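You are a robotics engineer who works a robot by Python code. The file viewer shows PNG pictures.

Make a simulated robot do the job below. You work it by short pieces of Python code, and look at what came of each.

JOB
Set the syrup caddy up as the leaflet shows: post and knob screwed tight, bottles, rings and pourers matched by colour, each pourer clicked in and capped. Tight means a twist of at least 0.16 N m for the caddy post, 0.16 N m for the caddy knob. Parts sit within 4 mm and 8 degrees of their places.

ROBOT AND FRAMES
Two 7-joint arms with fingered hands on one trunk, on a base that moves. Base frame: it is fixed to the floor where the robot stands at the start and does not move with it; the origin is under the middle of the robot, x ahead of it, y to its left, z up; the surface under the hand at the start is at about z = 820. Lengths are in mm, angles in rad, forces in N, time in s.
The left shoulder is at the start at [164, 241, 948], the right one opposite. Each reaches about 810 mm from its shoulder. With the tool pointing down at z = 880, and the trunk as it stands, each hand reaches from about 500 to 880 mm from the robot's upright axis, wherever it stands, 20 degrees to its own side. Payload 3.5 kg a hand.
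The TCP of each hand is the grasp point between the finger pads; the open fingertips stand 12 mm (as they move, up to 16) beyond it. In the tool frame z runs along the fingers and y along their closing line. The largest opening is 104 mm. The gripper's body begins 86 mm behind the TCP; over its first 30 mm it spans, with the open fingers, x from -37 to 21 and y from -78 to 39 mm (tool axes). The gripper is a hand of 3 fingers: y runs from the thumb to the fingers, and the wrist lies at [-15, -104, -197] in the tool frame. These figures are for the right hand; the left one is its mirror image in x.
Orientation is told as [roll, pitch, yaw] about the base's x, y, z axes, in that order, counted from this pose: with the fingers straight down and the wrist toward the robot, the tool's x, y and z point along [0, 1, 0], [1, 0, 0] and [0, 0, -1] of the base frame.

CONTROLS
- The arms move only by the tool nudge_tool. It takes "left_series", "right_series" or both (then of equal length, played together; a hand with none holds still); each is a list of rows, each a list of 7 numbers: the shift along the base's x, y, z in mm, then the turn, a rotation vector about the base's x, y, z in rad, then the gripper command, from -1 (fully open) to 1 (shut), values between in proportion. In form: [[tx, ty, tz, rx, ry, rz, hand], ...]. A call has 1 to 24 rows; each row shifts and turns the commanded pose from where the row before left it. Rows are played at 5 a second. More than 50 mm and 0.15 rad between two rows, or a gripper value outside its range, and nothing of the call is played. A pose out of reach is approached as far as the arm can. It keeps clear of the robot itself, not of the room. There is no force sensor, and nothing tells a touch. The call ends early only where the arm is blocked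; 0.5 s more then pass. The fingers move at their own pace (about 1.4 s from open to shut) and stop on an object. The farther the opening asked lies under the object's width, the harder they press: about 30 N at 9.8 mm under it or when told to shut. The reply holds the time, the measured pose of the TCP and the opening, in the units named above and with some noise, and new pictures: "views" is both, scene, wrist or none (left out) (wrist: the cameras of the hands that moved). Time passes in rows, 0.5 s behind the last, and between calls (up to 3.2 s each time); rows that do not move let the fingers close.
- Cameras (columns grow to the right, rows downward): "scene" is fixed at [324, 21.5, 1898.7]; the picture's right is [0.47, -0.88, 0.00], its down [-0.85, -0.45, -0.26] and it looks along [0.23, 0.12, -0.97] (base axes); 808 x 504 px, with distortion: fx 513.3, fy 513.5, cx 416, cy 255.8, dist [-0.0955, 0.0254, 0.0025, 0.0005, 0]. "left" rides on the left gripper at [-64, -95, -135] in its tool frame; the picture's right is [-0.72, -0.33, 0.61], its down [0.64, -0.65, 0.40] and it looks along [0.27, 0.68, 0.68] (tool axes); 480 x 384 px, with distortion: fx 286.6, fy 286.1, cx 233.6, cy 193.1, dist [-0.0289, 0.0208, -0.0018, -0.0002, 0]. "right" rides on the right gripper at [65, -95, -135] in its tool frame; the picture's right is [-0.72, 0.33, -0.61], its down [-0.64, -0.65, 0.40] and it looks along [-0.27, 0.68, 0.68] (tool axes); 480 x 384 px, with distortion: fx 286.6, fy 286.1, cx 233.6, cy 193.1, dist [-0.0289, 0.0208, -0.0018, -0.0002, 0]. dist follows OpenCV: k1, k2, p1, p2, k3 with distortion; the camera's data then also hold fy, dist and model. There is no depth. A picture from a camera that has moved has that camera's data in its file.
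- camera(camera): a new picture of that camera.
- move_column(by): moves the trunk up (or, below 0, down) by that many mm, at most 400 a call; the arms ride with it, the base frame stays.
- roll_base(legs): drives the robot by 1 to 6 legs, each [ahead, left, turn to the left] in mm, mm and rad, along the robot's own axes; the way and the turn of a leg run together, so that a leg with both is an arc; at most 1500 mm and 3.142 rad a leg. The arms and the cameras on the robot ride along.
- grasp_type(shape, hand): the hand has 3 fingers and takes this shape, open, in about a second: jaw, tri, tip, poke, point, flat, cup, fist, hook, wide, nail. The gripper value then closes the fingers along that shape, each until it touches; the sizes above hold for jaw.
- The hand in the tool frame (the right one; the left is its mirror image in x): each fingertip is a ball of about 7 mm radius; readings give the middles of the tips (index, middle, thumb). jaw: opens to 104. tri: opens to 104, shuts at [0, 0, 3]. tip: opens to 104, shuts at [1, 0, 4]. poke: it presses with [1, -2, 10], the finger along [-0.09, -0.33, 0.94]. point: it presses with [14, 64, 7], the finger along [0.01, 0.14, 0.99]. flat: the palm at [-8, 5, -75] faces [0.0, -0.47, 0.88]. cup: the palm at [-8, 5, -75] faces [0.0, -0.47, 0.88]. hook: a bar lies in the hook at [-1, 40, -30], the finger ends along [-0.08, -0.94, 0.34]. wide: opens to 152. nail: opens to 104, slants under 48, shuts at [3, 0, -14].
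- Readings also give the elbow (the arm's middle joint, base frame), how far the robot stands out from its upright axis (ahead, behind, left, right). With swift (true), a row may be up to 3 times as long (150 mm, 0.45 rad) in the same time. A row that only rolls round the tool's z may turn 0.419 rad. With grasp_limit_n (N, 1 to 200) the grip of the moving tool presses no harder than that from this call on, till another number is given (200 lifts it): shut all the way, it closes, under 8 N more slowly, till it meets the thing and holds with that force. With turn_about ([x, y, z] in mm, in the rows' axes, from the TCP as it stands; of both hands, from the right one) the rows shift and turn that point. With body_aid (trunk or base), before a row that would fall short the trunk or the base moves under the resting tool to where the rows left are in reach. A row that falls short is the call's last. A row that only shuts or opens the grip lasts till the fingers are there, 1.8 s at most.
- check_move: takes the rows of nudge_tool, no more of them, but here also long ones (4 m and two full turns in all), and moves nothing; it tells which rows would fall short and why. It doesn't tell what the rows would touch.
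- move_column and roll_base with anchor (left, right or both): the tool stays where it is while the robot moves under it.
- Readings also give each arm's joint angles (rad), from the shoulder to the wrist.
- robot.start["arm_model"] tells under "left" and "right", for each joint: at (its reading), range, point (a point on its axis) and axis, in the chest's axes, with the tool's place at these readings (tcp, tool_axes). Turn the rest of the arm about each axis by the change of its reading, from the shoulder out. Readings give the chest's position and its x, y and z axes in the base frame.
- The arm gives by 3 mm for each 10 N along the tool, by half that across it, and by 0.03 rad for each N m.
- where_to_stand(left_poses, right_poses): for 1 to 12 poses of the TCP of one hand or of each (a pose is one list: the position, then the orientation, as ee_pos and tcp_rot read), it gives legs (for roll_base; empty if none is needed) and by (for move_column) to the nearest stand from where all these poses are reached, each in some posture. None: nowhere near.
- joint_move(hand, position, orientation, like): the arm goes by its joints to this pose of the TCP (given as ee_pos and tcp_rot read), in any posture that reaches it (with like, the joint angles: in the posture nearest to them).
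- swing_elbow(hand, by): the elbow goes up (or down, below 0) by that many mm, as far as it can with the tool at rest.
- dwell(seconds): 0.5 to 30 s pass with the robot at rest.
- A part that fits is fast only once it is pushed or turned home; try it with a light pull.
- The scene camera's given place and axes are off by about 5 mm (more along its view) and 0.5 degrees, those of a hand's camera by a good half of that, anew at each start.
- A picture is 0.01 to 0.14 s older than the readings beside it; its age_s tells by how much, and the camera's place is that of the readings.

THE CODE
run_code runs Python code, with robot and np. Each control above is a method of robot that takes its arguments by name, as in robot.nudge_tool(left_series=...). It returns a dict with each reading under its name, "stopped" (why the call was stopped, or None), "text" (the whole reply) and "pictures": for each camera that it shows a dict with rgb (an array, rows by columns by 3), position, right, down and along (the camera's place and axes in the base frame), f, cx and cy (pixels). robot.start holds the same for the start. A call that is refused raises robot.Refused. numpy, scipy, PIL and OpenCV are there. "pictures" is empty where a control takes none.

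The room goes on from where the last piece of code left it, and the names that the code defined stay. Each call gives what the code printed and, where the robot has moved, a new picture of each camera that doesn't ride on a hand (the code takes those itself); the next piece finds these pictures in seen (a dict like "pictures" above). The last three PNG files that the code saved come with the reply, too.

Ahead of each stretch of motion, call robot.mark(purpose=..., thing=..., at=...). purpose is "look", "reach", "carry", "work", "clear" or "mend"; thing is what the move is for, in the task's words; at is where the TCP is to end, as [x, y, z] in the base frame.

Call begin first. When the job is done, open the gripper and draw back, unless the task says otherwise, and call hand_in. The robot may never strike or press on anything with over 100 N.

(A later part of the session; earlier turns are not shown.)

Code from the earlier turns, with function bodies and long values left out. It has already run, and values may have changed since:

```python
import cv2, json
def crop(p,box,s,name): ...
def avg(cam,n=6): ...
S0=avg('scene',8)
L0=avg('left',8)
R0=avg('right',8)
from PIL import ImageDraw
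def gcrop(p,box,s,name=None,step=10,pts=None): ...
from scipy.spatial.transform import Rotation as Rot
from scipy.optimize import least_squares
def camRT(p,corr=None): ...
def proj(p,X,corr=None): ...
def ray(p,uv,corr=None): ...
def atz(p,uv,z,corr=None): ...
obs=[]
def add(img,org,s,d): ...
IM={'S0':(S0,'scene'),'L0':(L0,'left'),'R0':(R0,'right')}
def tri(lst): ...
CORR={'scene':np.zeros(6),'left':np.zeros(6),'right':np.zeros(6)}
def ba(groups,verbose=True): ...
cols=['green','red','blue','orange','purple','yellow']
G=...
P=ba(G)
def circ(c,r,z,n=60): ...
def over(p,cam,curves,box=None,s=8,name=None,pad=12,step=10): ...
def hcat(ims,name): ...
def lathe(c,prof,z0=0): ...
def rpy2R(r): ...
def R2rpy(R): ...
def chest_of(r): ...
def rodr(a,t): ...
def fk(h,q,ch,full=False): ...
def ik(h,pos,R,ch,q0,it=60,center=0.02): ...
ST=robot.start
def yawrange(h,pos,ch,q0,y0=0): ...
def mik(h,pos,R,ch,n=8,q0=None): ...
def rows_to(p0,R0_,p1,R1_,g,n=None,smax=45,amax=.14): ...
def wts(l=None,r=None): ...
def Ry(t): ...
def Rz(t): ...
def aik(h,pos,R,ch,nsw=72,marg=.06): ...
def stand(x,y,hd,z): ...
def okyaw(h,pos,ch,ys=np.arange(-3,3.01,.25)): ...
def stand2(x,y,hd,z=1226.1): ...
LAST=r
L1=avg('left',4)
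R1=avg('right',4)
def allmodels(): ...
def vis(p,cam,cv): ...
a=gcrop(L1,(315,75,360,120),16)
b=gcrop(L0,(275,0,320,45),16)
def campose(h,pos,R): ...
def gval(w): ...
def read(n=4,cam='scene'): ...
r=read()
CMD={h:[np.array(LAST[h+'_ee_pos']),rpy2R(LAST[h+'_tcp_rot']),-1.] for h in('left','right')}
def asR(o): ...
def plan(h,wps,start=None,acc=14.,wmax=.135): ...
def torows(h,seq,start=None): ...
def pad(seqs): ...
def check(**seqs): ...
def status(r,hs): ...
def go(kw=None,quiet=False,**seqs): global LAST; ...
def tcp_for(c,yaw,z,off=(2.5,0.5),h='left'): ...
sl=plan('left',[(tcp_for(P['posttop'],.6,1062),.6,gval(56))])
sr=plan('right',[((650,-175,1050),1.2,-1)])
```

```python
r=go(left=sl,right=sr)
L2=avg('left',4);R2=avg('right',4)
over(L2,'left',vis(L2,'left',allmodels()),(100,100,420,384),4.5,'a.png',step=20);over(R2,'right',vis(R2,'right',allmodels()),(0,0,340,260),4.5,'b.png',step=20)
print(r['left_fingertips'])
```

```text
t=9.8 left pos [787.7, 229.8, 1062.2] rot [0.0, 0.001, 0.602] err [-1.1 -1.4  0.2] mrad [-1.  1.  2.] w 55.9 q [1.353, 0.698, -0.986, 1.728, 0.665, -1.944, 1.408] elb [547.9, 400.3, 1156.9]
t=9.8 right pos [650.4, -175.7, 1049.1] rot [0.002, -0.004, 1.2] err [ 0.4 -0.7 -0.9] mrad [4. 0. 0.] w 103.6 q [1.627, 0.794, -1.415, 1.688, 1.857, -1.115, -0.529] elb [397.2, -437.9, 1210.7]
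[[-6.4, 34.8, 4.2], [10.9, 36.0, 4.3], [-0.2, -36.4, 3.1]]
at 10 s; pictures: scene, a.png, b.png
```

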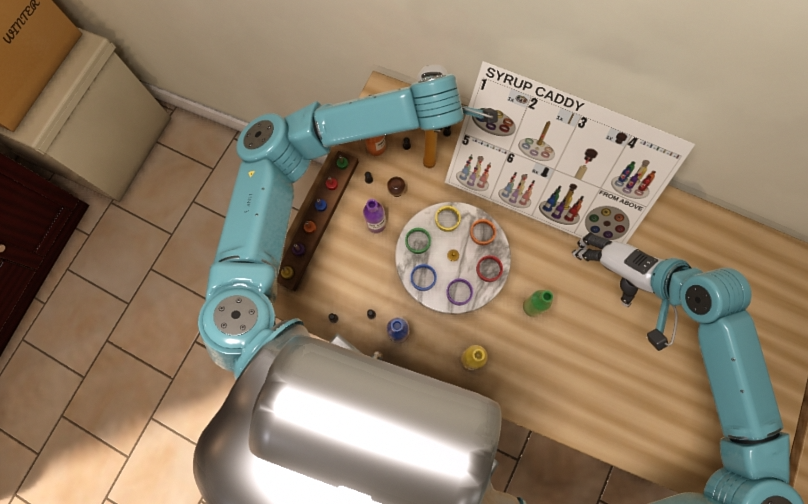

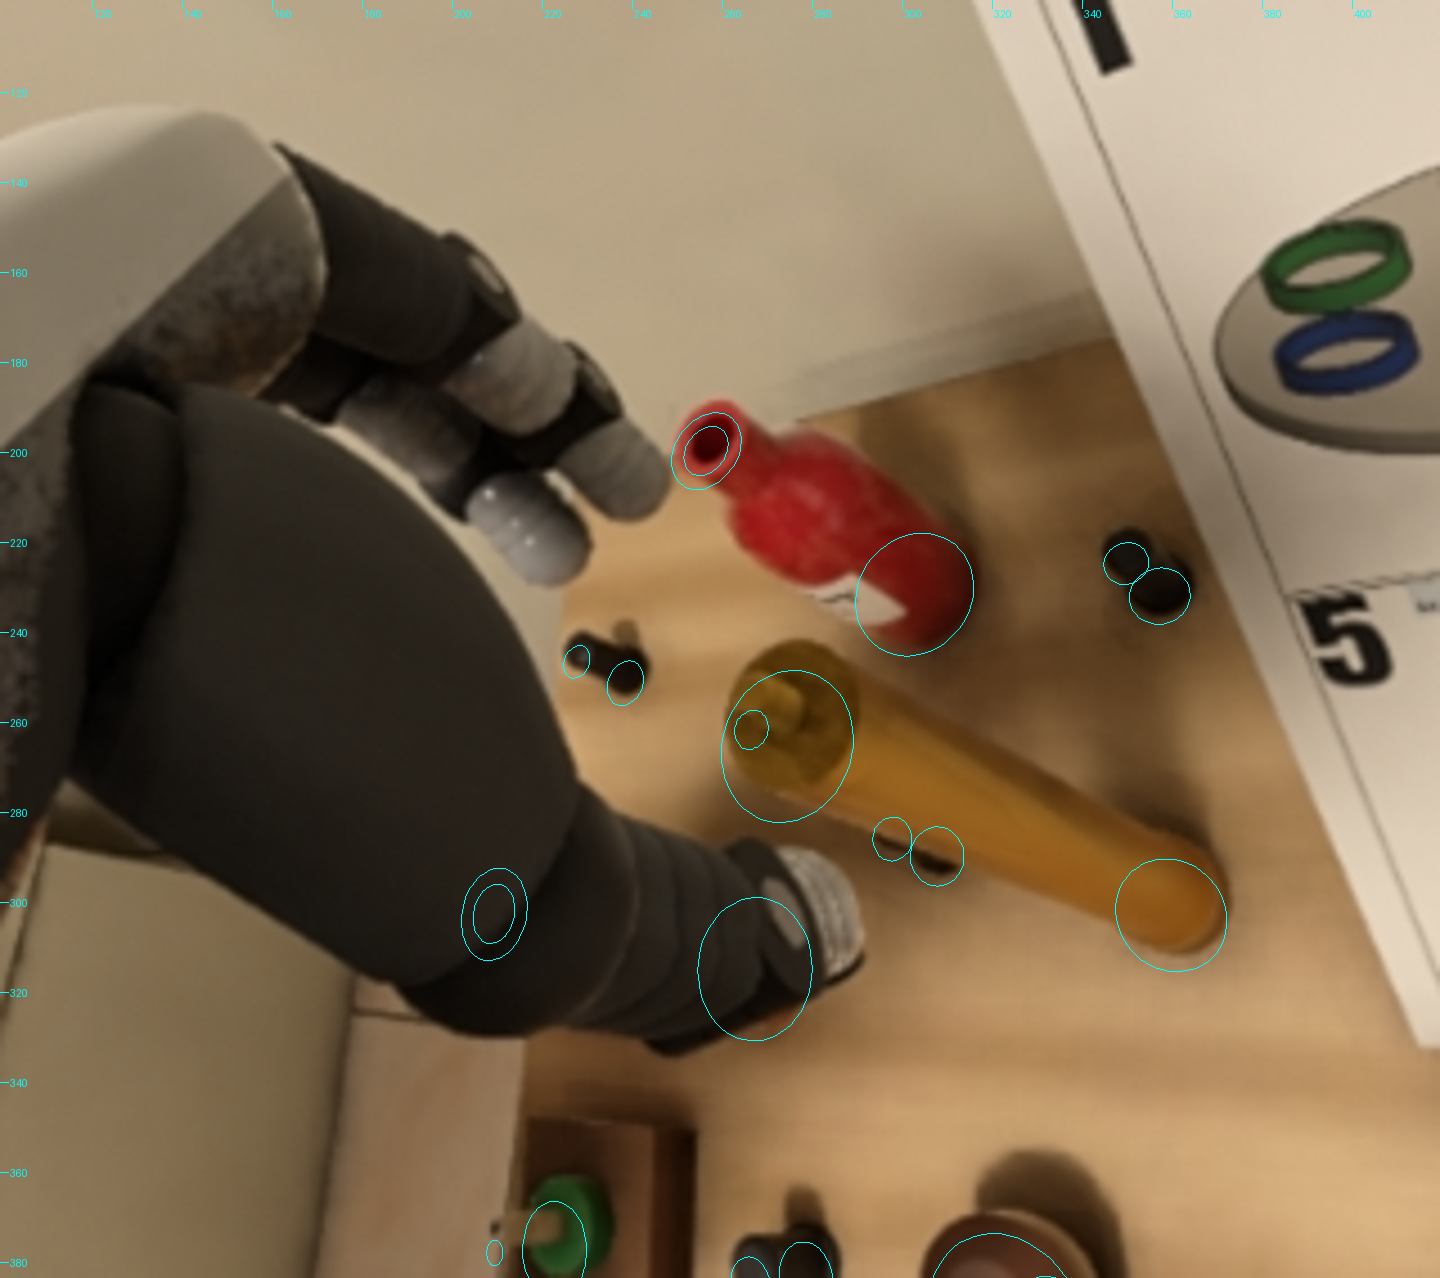

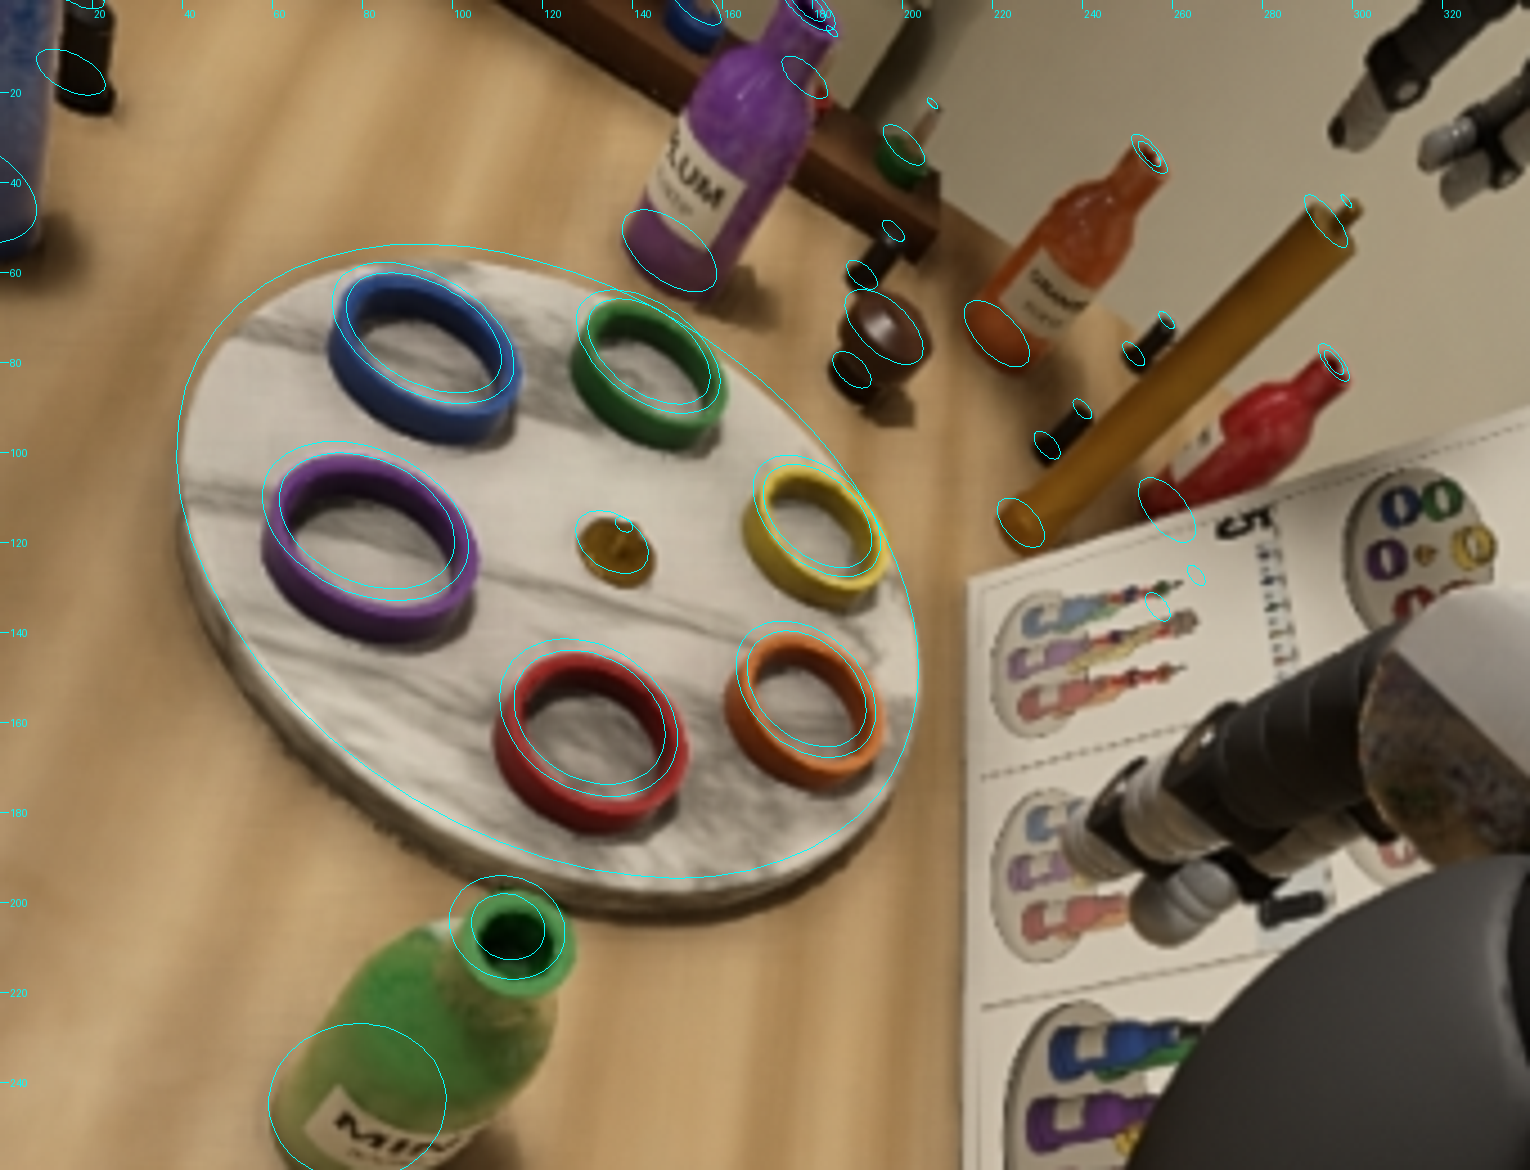

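```python
IM['L2']=(L2,'left');IM['R2']=(R2,'right');IM['R1']=(R1,'right')
add('L2',(100,100),4.5,dict(m_red=(710,443),posttop=(793,718),c1=(582,652),c3=(1130,549),lbl=(1420,1047)))
add('R2',(0,0),4.5,dict(r_blue=(425,340),r_green=(653,360),r_yellow=(822,522),r_orange=(808,700),r_red=(594,728),r_purple=(371,529),hub=(617,551),m_green=(517,937),m_orange=(1151,160),m_red=(1336,368),posttop=(1332,229),lbl=(966,578),c2=(1085,414),c1=(1168,325),c4=(896,239)))
add('S0',(385,190),7,dict(r_blue=(270,610)))
add('L1',(0,0),3.3,dict(m_red=(927,477),m_orange=(1007,685),c1=(895,738),c2=(1126,625),c3=(1115,463),c4=(1258,828),lbl=(1386,504),s_green=(1133,927),s_red=(1247,1028),s_blue=(1391,1155),k2=(1149,859),k1=(1082,939),tfl=(805,720)))
add('R1',(0,0),3.3,dict(lbr=(683,901),g1=(186,339),g2=(453,491),g3=(47,616)))
G[2]=['r_'+c for c in cols]
def ba(groups,sp=.5,sr=.001):
    names=sorted({o[1] for o in obs})
    X0=np.array([tri([(IM[i][0],uv,CORR[IM[i][1]]) for i,k,uv in obs if k==n]) for n in names])
    cams=['scene','left','right'];ims=[i for i in IM if any(o[0]==i for o in obs)];ni=len(ims)
    sig=np.array([[4,4,7,.006,.006,.006],[2.5,2.5,3,.004,.004,.004],[2.5,2.5,3,.004,.004,.004]])
    idx={i:[names.index(o[1]) for o in obs if o[0]==i] for i in ims};uvs={i:np.array([o[2] for o in obs if o[0]==i]) for i in ims}
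    s2=np.array([sp]*3+[sr]*3)
    def res(x,det=False):
        c=x[:18].reshape(3,6);e=x[18:18+6*ni].reshape(ni,6);X=x[18+6*ni:].reshape(-1,3);r=[(c/sig).ravel(),(e/s2).ravel()]
        for j,i in enumerate(ims):
            d=proj(IM[i][0],X[idx[i]],c[cams.index(IM[i][1])]+(e[j] if IM[i][1]!='scene' else 0))-uvs[i]
            if det:print(i,'rms %.2f'%np.sqrt((d**2).mean()),e[j,:3],np.round(e[j,3:]*1000,1),[(names[k],np.round(x,1)) for k,x in zip(idx[i],d) if np.abs(x).max()>.7])
            r.append((d/.35).ravel())
        for g in groups:
            z=X[[names.index(n) for n in g],2]; r.append((z-z.mean())/.3)
        return np.concatenate(r)
    s=least_squares(res,np.r_[np.concatenate([CORR[c] for c in cams]),np.zeros(6*ni),X0.ravel()],loss='soft_l1',x_scale='jac',max_nfev=40)
    c=s.x[:18].reshape(3,6);X=s.x[18+6*ni:].reshape(-1,3);res(s.x,True)
    for i,n in enumerate(cams): CORR[n]=c[i]; print(n,c[i,:3],np.degrees(c[i,3:]))
    return dict(zip(names,X))
Pn=ba(G)
for k,v in Pn.items(): print(k,v,v-P[k])
```

```text
S0 rms 0.22 [-0. -0.  0.] [-0. -0.  0.] [('k4', array([-0.9, -0.1]))]
L0 rms 0.17 [ 0.15 -0.09 -0.01] [0.2 0.1 0.2] []
R0 rms 0.28 [ 0.03  0.34 -0.05] [-0.9 -0.3  0.2] [('g1', array([0. , 0.9]))]
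L1 rms 0.16 [-0.17  0.16  0.4 ] [-0.3 -0.3  0. ] []
L2 rms 0.26 [ 0.   -0.04 -0.29] [-0.   0.1 -0.1] []
R2 rms 0.22 [-0.09 -0.1   0.1 ] [0.1 0.  0. ] []
R1 rms 0.23 [ 0.01 -0.24 -0.09] [ 0.5  0.1 -0.2] []
scene [ 1.17  0.18 -8.37] [-0.21  0.02 -0.26]
left [-0.41  0.58  2.95] [-0.13 -0.13  0.07]
right [-1.19 -0.71 -1.78] [-0.07 -0.09  0.03]
c1 [859.84 429.59 848.87] [ 2.75  3.17 -3.4 ]
c2 [802.19 301.66 848.95] [ 2.32  2.18 -3.38]
c3 [878.51 234.73 848.76] [ 3.18  1.56 -3.44]
c4 [686.74 336.28 848.84] [ 1.89  2.24 -3.48]
g1 [835.79  77.51 945.43] [ 3.38  0.19 -4.42]
g2 [846.12 -23.78 942.73] [ 2.91  0.04 -2.42]
g3 [772.2   72.41 830.6 ] [ 1.49  1.19 -2.39]
hub [612.7   83.22 839.35] [ 1.76  0.9  -3.88]
k1 [707.7  426.93 841.49] [ 1.92  2.42 -2.98]
k2 [712.13 378.92 841.41] [ 2.43  2.37 -2.94]
k3 [380.3  398.04 841.45] [-0.15  2.49 -2.95]
k4 [385.49 348.48 841.39] [-0.11  2.13 -2.91]
lbl [760.74 180.5  822.8 ] [ 1.43  1.77 -2.42]
lbr [ 795.5  -237.99  822.83] [ 1.03 -0.5  -2.43]
m_green [ 598.66 -118.74  942.65] [ 1.47 -0.04 -2.01]
m_orange [765.12 361.73 942.56] [ 1.71  1.98 -2.1 ]
m_purple [601.21 268.91 942.54] [ 1.    1.63 -2.  ]
m_red [884.74 312.85 942.65] [ 2.12  1.9  -2.04]
p_blue [572.47 390.1  854.09] [ 0.9   2.44 -2.57]
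p_green [681.52 400.12 854.11] [ 1.51  2.53 -2.59]
p_orange [518.11 385.5  854.1 ] [ 0.61  2.4  -2.58]
p_purple [462.99 380.25 854.07] [ 0.29  2.35 -2.56]
p_red [627.   395.19 854.08] [ 1.2   2.49 -2.56]
p_yellow [408.73 375.26 854.12] [-0.02  2.3  -2.59]
posttop [ 790.73  234.73 1016.96] [ 2.93  1.23 -2.54]
r_blue [535.87 115.86 852.53] [-0.19  0.65 -3.37]
r_green [602.25 164.66 852.48] [ 1.32  1.05 -3.31]
r_orange [686.3   50.23 852.43] [ 1.75  0.34 -3.45]
r_purple [544.9   35.07 852.57] [ 0.71  0.43 -3.29]
r_red [620.02   1.86 852.42] [ 1.46  0.04 -3.42]
r_yellow [677.49 131.6  852.67] [ 1.73  1.12 -3.26]
s_blue [572.83 390.32 880.14] [ 0.19  2.14 -2.07]
s_green [681.42 400.22 880.07] [ 1.42  2.98 -2.13]
s_orange [517.68 385.1  880.11] [ 0.5   2.3  -2.13]
s_purple [463.72 380.16 880.06] [ 0.2   2.27 -2.09]
s_red [627.   395.62 880.04] [ 1.27  2.28 -2.09]
s_yellow [409.02 375.59 880.11] [-0.07  2.23 -2.13]
tfl [943.18 473.16 821.52] [ 3.49  2.98 -2.7 ]
tnl [311.08 417.5  821.53] [-0.65  2.58 -2.71]
at 10 s; pictures: none, as the robot has not moved
```

```python
for k in('m_blue','m_yellow','c5','c6','knob'): P[k]=P[k]+np.array([1,1,-2.5])
P.update(Pn);ZT=821.3
from scipy.ndimage import map_coordinates,gaussian_filter
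from scipy.spatial import cKDTree
def dense(prof,dz=1.5):
    o=[]
    for (r0,z0),(r1,z1) in zip(prof[:-1],prof[1:]):
        n=max(1,int(np.hypot(r1-r0,z1-z0)/dz))
        for t in np.arange(n)/n:o.append((r0+(r1-r0)*t,z0+(z1-z0)*t))
    return np.array(o+[prof[-1]])
def surf(prof,x,na=72):
    """x: base centre xyz, tilt (dx/dz, dy/dz), dr"""
    a=np.linspace(0,2*np.pi,na,endpoint=False);r=prof[:,0:1]+x[5]
    L=np.stack([r*np.cos(a),r*np.sin(a),prof[:,1:2]+0*a],-1)
    return L@Rot.from_rotvec([-x[4],x[3],0]).as_matrix().T+x[:3]
def silh(p,cam,prof,x,ss=8):
    S=surf(prof,x);uv=proj(p,S.reshape(-1,3),CORR[cam]);U=uv.reshape(len(prof),-1,2)
    o=uv.min(0)-3;sz=((uv.max(0)+3-o)*ss).astype(int);m=np.zeros((sz[1],sz[0]),np.uint8)
    for i in range(len(prof)-1):
        cv2.fillConvexPoly(m,cv2.convexHull(np.round((U[i:i+2].reshape(-1,2)-o)*ss*16).astype(np.int32)),255,8,4)
    c=max(cv2.findContours(m,cv2.RETR_EXTERNAL,cv2.CHAIN_APPROX_NONE)[0],key=len)[:,0].astype(float)
    t=np.roll(c,-6,0)-np.roll(c,6,0);n=np.c_[-t[:,1],t[:,0]];n/=np.linalg.norm(n,axis=1)[:,None]+1e-9
    c=c[::ss]/ss+o;n=n[::ss]
    d,idx=cKDTree(uv).query(c)
    return c,n,idx,uv[idx]
def lab(p):
    if '_lab' not in p:p['_lab']=gaussian_filter(cv2.cvtColor(p['rgb'],cv2.COLOR_RGB2LAB).astype(float)*[1,1.5,1.5],(.4,.4,0))
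    return p['_lab']
def edges(p,c,n,w):
    s=np.arange(-w-.5,w+.51,.25);q=c[:,None]+n[:,None]*s[None,:,None];I=lab(p)
    v=np.stack([map_coordinates(I[...,k],[q[...,1],q[...,0]],order=1,mode='nearest') for k in range(3)],-1)
    g=np.linalg.norm(v[:,4:]-v[:,:-4],axis=-1);ss=s[2:-2]
    j=np.argmax(g*np.exp(-(ss/(1.5*w))**2),1);gm=g[np.arange(len(j)),j]
    W=np.clip(g-.6*gm[:,None],0,None)*(np.abs(ss[None]-ss[j][:,None])<1.3)
    h,wd=I.shape[:2]
    ok=(gm>7)&(j>0)&(j<len(ss)-1)&(c[:,0]>2)&(c[:,0]<wd-3)&(c[:,1]>2)&(c[:,1]<h-3)
    return (W*ss).sum(1)/(W.sum(1)+1e-9),ok,gm
def fit(views,prof,x0,sig,ws=(4,2.5,1.5,1.5),zr=None,show=None,s=7):
    """views: (pic,cam[,mask function of uv])"""
    prof=dense(prof);x0=np.array(list(x0)+[0]*(6-len(x0)),float);x=x0.copy();sig=np.array(sig,float)
    for w in ws:
        D=[]
        for v in views:
            p,cam=v[:2];c,n,idx,u0=silh(p,cam,prof,x);e,ok,gm=edges(p,c,n,w)
            if zr is not None:zz=prof[idx//72,1];ok&=(zz>=zr[0])&(zz<=zr[1])
            if len(v)>2 and v[2] is not None:ok&=v[2](c)
            D.append((p,cam,idx[ok],n[ok],(c+n*e[:,None])[ok],(c-u0)[ok],np.sqrt(np.clip(gm[ok]/25,0,1))))
        def res(y):
            S=surf(prof,x0+y*sig).reshape(-1,3)
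            return np.concatenate([y]+[((proj(p,S[i],CORR[cam])+o-t)*n).sum(1)*wt/.4 for p,cam,i,n,t,o,wt in D if len(i)])
        so=least_squares(res,(x-x0)/sig,loss='cauchy');x=x0+so.x*sig
    if show is not None:
        for v,d in zip(views,D):
            p,cam=v[:2];c=silh(p,cam,prof,x)[0];h,w=p['rgb'].shape[:2]
            box=(max(0,int(c[:,0].min()-10)),max(0,int(c[:,1].min()-10)),min(w,int(c[:,0].max()+10)),min(h,int(c[:,1].max()+10)))
            if box[2]<=box[0] or box[3]<=box[1]:continue
            sc=min(s,700/max(box[2]-box[0],box[3]-box[1]));im=gcrop(p,box,sc,step=20);dr=ImageDraw.Draw(im)
            dr.line([((a-box[0]+.5)*sc,(b-box[1]+.5)*sc) for a,b in np.vstack([c,c[:1]])],fill=(0,255,255))
            for a,b in d[4]:dr.point(((a-box[0]+.5)*sc,(b-box[1]+.5)*sc),fill=(255,0,255))
            show.append(im)
    return x,[len(d[2]) for d in D],np.median(np.abs(so.fun[6:]))*.4
POST=[(13,0),(14,1.5),(14,8),(12,11),(12,195.5),(3,195.5),(3,205.5)]
sh=[];print(fit([(L2,'left'),(R2,'right'),(L1,'left'),(L0,'left'),(S0,'scene')],POST,[*P['posttop'][:2],ZT],[3,3,2,1e-4,1e-4,1],show=sh));hcat(sh[:3],'a.png')
def tipcurves(r,h,p,cam,rad=7):
    R=rpy2R(r[h+'_tcp_rot']);t=camRT(p,CORR[cam])[1];o=[]
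    for f in r[h+'_fingertips']:
        c=np.array(r[h+'_ee_pos'])+R@np.array(f);d=(c-t)/np.linalg.norm(c-t);u=np.cross(d,[0,0,1]);u/=np.linalg.norm(u);v=np.cross(d,u);a=np.linspace(0,6.29,40)
        o.append(c+rad*(np.cos(a)[:,None]*u+np.sin(a)[:,None]*v))
    return o
hcat([over(L2,'left',tipcurves(r,'left',L2,'left'),s=7),over(R2,'right',tipcurves(r,'right',R2,'right'),s=5),over(R2,'right',tipcurves(r,'left',R2,'right'),s=8)],'b.png')
```

```text
(array([791.02, 234.82, 821.88,   0.  ,   0.  ,   0.48]), [214, 166, 187, 177, 103], np.float64(0.3049287406275813))
at 10 s; pictures: a.png, b.png
```

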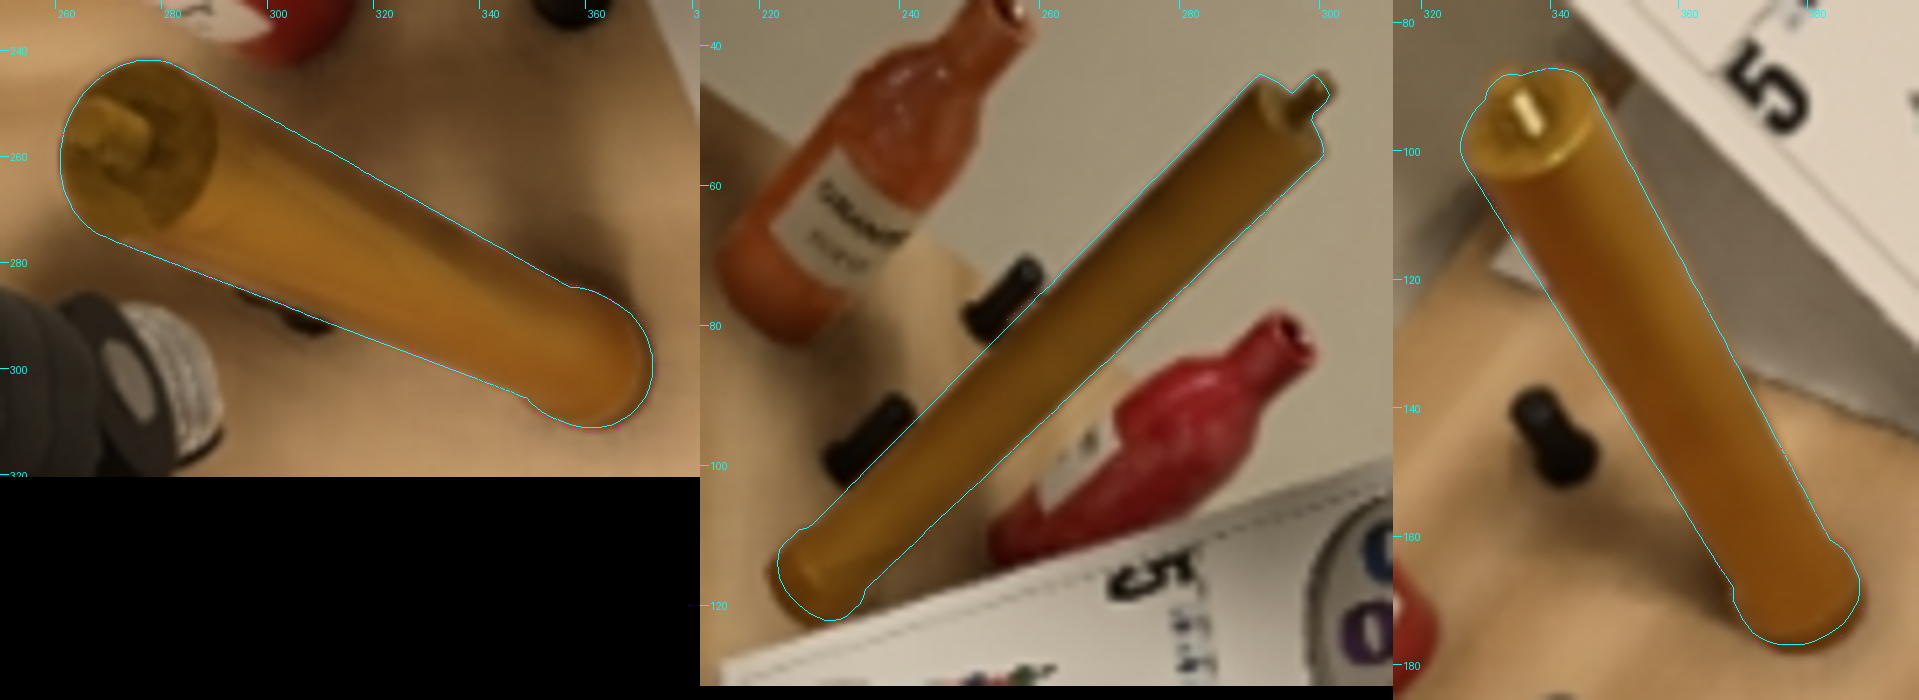

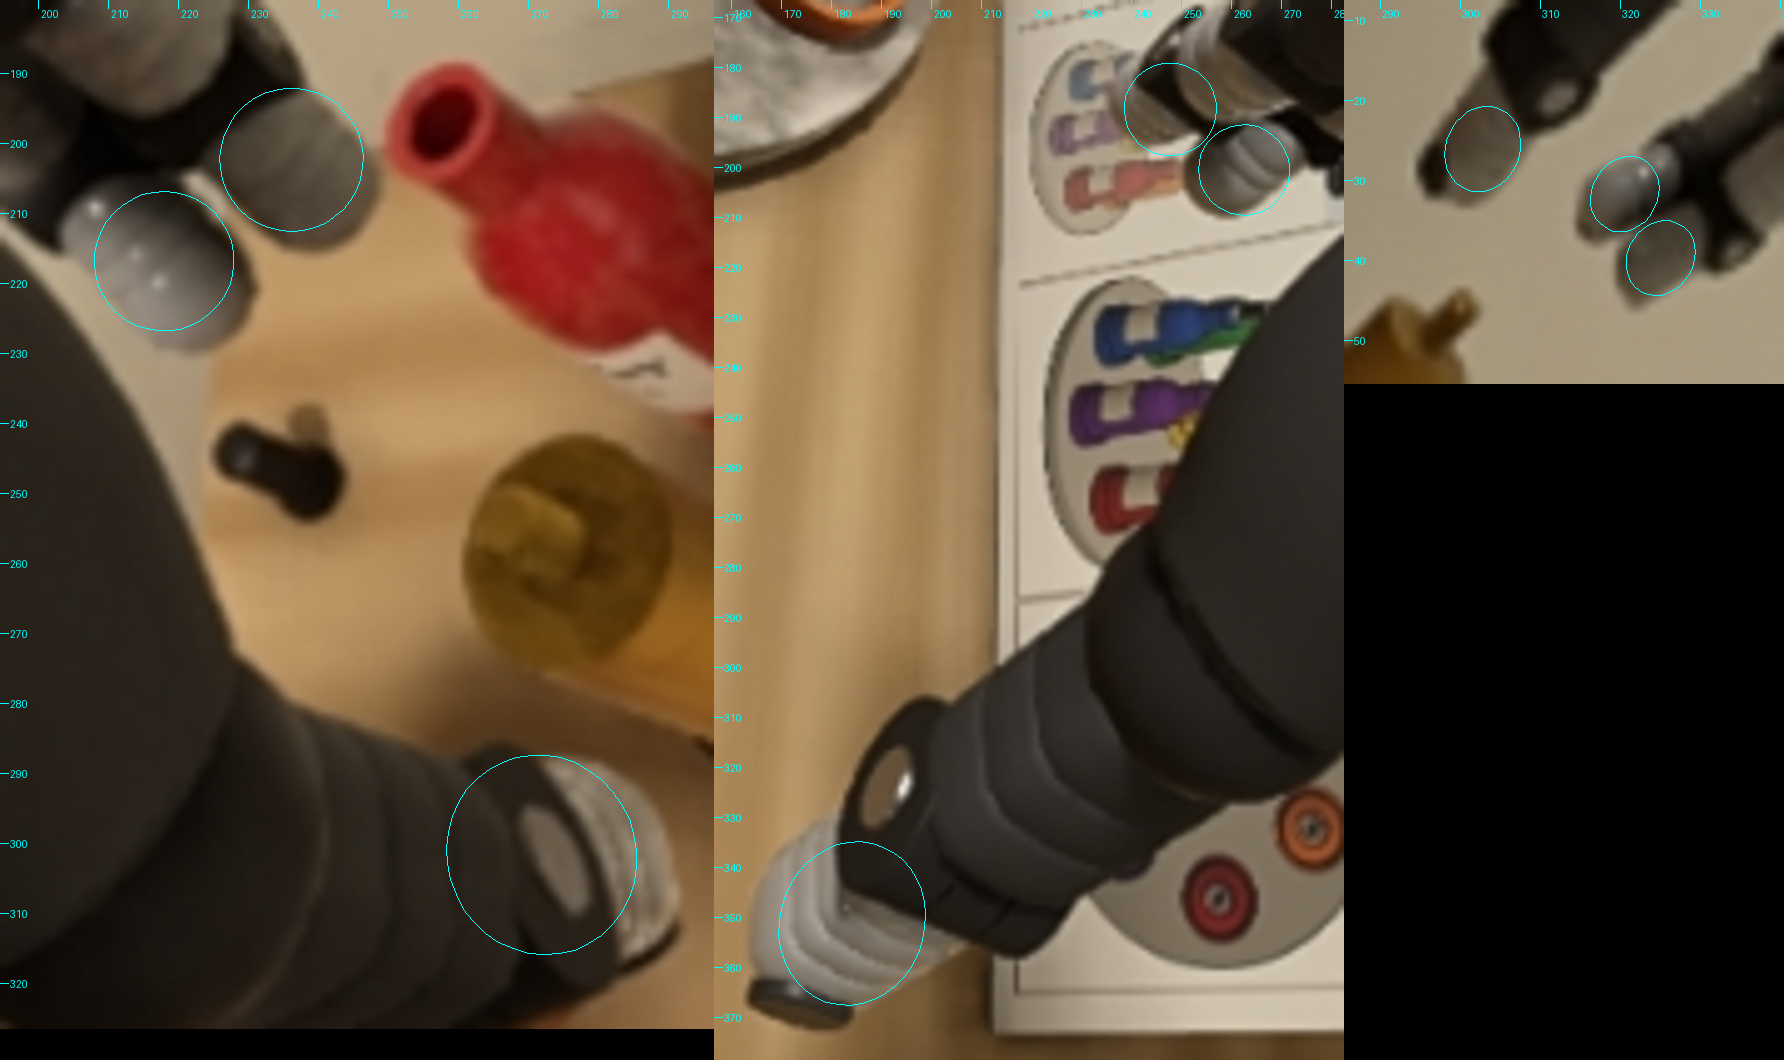

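```python
P['post']=np.array([791.0,234.8,ZT])
MOUNT={}
def setmount(h,r,p):
    R=rpy2R(r[h+'_tcp_rot']);M,t=camRT(p);MOUNT.setdefault(h,[]).append((R.T@(t-np.array(r[h+'_ee_pos'])),R.T@M))
def tcpof(h,p):
    mt=np.mean([m[0] for m in MOUNT[h]],0);mR=Rot.from_matrix([m[1] for m in MOUNT[h]]).mean().as_matrix()
    M,t=camRT(p);R=M@mR.T;return t-R@mt,R
setmount('left',ST,L0);setmount('right',ST,R0);print(MOUNT['left'][0][0],tcpof('left',L2)[0]-CMD['left'][0])
tg=tcp_for(P['post'],.6,998)+[.8,1.0,0]
s=plan('left',[(tg+[0,0,40],.6,gval(50),20,10),(tg,.6,gval(36),16)])
r=go(left=s,kw=dict(views='wrist'))
MOUNT['left']=[];setmount('left',r,r['pictures']['left']);print(MOUNT['left'][0][0])
L3=avg('left',4);R3=avg('right',3)
p,R=tcpof('left',L3);print(p,R2rpy(R),'post in tool',R.T@(np.r_[P['post'][:2],p[2]]-p),r['left_fingertips'])
sh=[];print(fit([(L3,'left',lambda c:(c[:,1]<262)|(c[:,0]>300)),(R3,'right')],POST,[*P['post'][:2],821.9],[3,3,.5,1e-4,1e-4,1],zr=(0,165),show=sh));hcat(sh,'a.png')
```

```text
[ -64.07  -95.9  -134.66] [-1.39 -0.82 -0.3 ]
t=11.2 left pos [791.7, 234.0, 998.0] rot [0.0, 0.0, 0.602] err [-1.1  0.5  0. ] mrad [0. 0. 2.] w 36.8 q [1.244, 0.719, -1.044, 1.714, 0.602, -1.815, 1.461] elb [534.9, 405.2, 1134.3]
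[ -63.72  -96.56 -134.3 ]
[791.7 234.  998. ] [0.  0.  0.6] post in tool [ 1.06 -0.12  0.  ] [[-6.6, 24.7, 4.0], [10.5, 25.5, 4.2], [-0.5, -24.7, 3.7]]
(array([791.  , 235.3 , 816.02,  -0.  ,   0.  ,   0.3 ]), [145, 126], np.float64(0.22261038925291846))
at 11 s; pictures: scene, a.png
```

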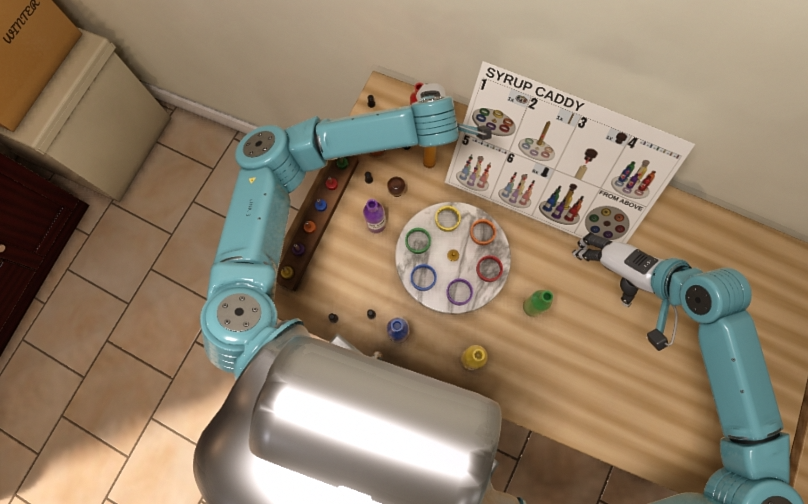

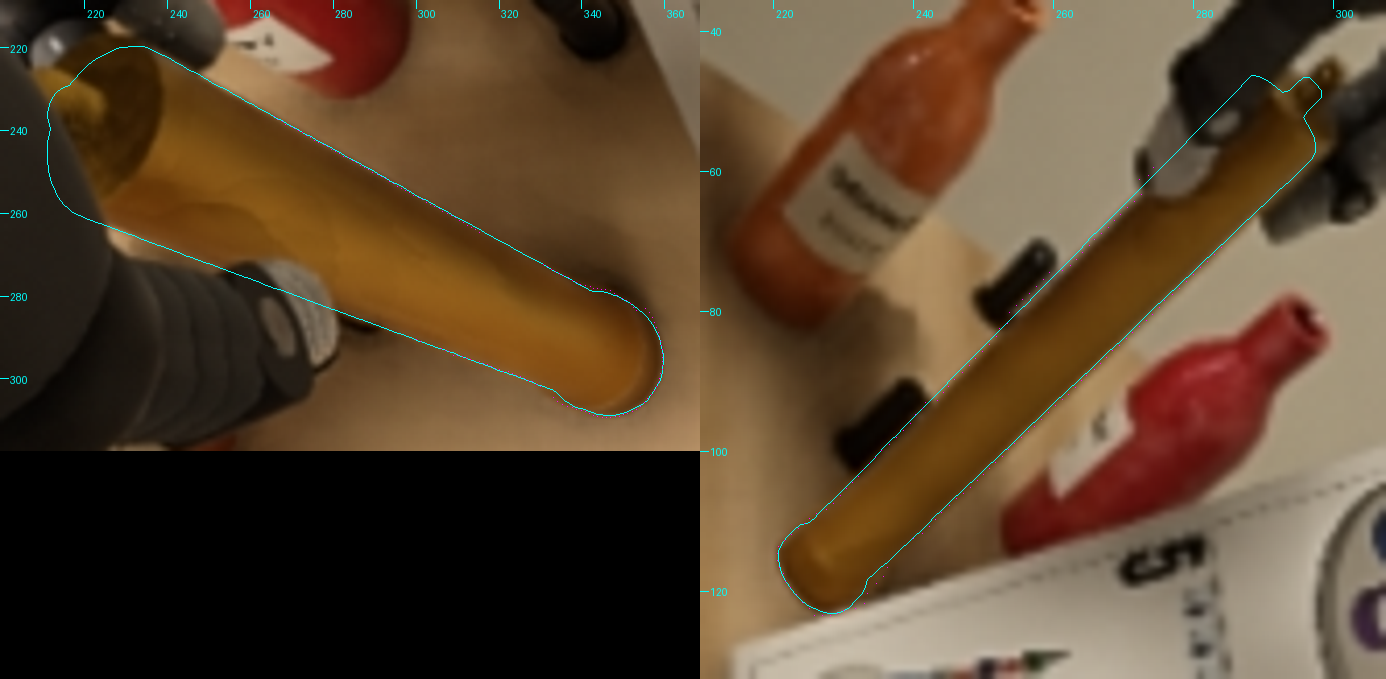

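```python
POST=[(14,0),(15,1.5),(15,8),(12,11),(12,196),(3,196),(3,206)]
def grip(h,ws,kw=None,quiet=False):
    return go(kw=kw,quiet=quiet,**{h:[(CMD[h][0],CMD[h][1],gval(w)) for w in ws]})
r=grip('left',[28,22,0],kw=dict(views='wrist'));setmount('left',r,r['pictures']['left']);print(r['left_fingertips'],MOUNT['left'][-1][0])
L4=avg('left',3);R4=avg('right',3)
mk=lambda c:(c[:,1]<262)|(c[:,0]>300)
sh=[];print(fit([(L4,'left',mk),(R4,'right')],POST,[*P['post'][:2],821.3],[3,3,.1,.02,.02,1],zr=(0,165),show=sh));hcat(sh,'a.png')
print(fit([(L3,'left',mk),(R3,'right')],POST,[*P['post'][:2],821.3],[3,3,.1,.02,.02,1],zr=(0,165))[0]*[1,1,1,1000,1000,1])
print(fit([(L4,'left',mk),(R4,'right')],POST,[*P['post'][:2],821.3],[3,3,.1,.02,.02,1],zr=(0,165))[0]*[1,1,1,1000,1000,1])
```

```text
t=12.8 left pos [791.7, 233.9, 998.3] rot [0.0, 0.0, 0.602] err [-1.1  0.4  0.3] mrad [0. 0. 2.] w 20.5 q [1.244, 0.719, -1.044, 1.714, 0.604, -1.815, 1.461] elb [534.9, 405.2, 1134.3]
[[-6.0, 17.0, 2.7], [10.7, 16.5, 2.4], [0.4, -14.9, 3.1]] [ -63.8   -96.62 -134.4 ]
(array([790.55, 234.64, 821.29,  -0.01,  -0.01,   0.04]), [152, 127], np.float64(0.1928639581753202))
[790.77 234.53 821.29  -5.62 -11.82   0.02]
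[790.55 234.64 821.29  -6.54  -8.38   0.04]
at 13 s; pictures: scene, a.png
```

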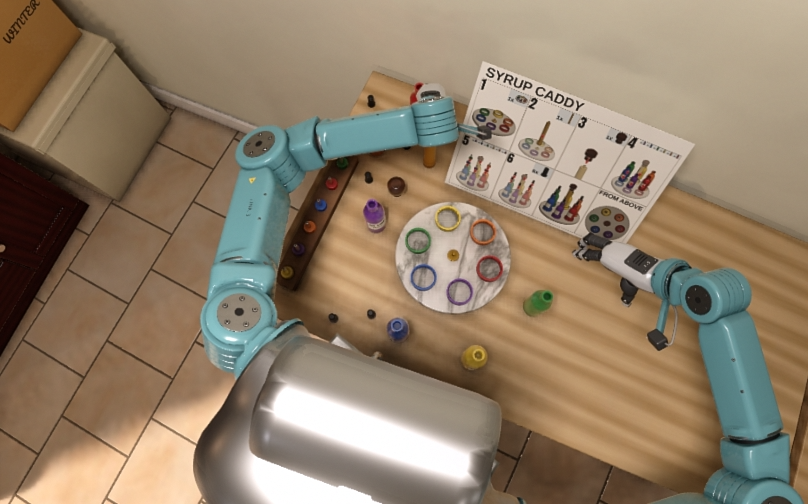

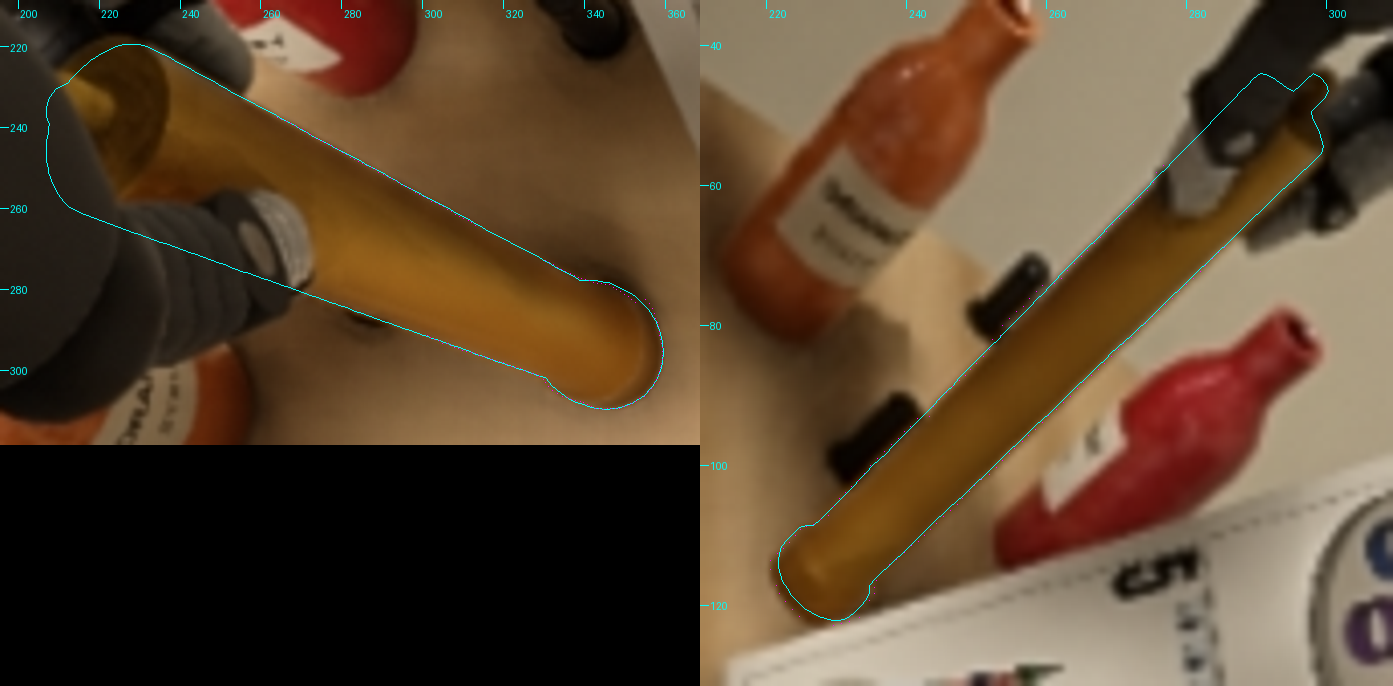

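```python
p,R=tcpof('left',L4);INH=R.T@(np.array([790.8,234.8,ZT])-p);print('foot in tool',INH)
BIAS={'left':p-CMD['left'][0]};print(BIAS)
def tcp_hold(foot,yaw,inh): return np.array(foot,float)-asR(yaw)@inh
hub=P['hub'].copy()
tg=tcp_hold([hub[0],hub[1],857],1.4,INH)-BIAS['left']
robot.mark(purpose='carry',thing='caddy post',at=[float(x) for x in tg-[0,0,10]])
c=CMD['left'][0]
s=plan('left',[(c+[0,0,50],.6,1,25,25),((720,200,1052),.85,1,40,50),(tg+[0,0,16],1.4,1,35,14),(tg,1.4,1,10)])
print(check(left=s))
r=go(left=s,kw=dict(views='wrist'));setmount('left',r,r['pictures']['left'])
L5=avg('left',4);R5=avg('right',4);S5=avg('scene',3)
p,R=tcpof('left',L5);print(p,R2rpy(R),p+R@INH)
cv=lathe(p+R@INH,[(15,0),(15,8),(12,100)],(p+R@INH)[2])+lathe(hub,[(12.5,839.4),(3,849.4)])
for c_ in cols: cv+=lathe(P['r_'+c_],[(27,852.5),(23,852.5)])
over(L5,'left',cv,(240,190,460,384),7,'a.png');over(R5,'right',cv,(50,50,210,190),8,'b.png')
```

```text
foot in tool [  1.35  -0.25 177.05]
{'left': array([-1.06,  0.38,  0.35])}
(12, 'every row is in reach')
t=15.7 left pos [614.7, 83.5, 1034.5] rot [-0.001, -0.002, 1.398] err [-0.4  0.6  0.8] mrad [ 2. -1. -2.] w 0.0 q [2.124, 0.15, -2.042, 1.772, 1.866, -1.768, 3.002] elb [560.2, 240.6, 1340.9]
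[ 613.98   84.11 1035.14] [-0.  -0.   1.4] [612.82  84.61 858.09]
at 16 s; pictures: scene, a.png, b.png
```

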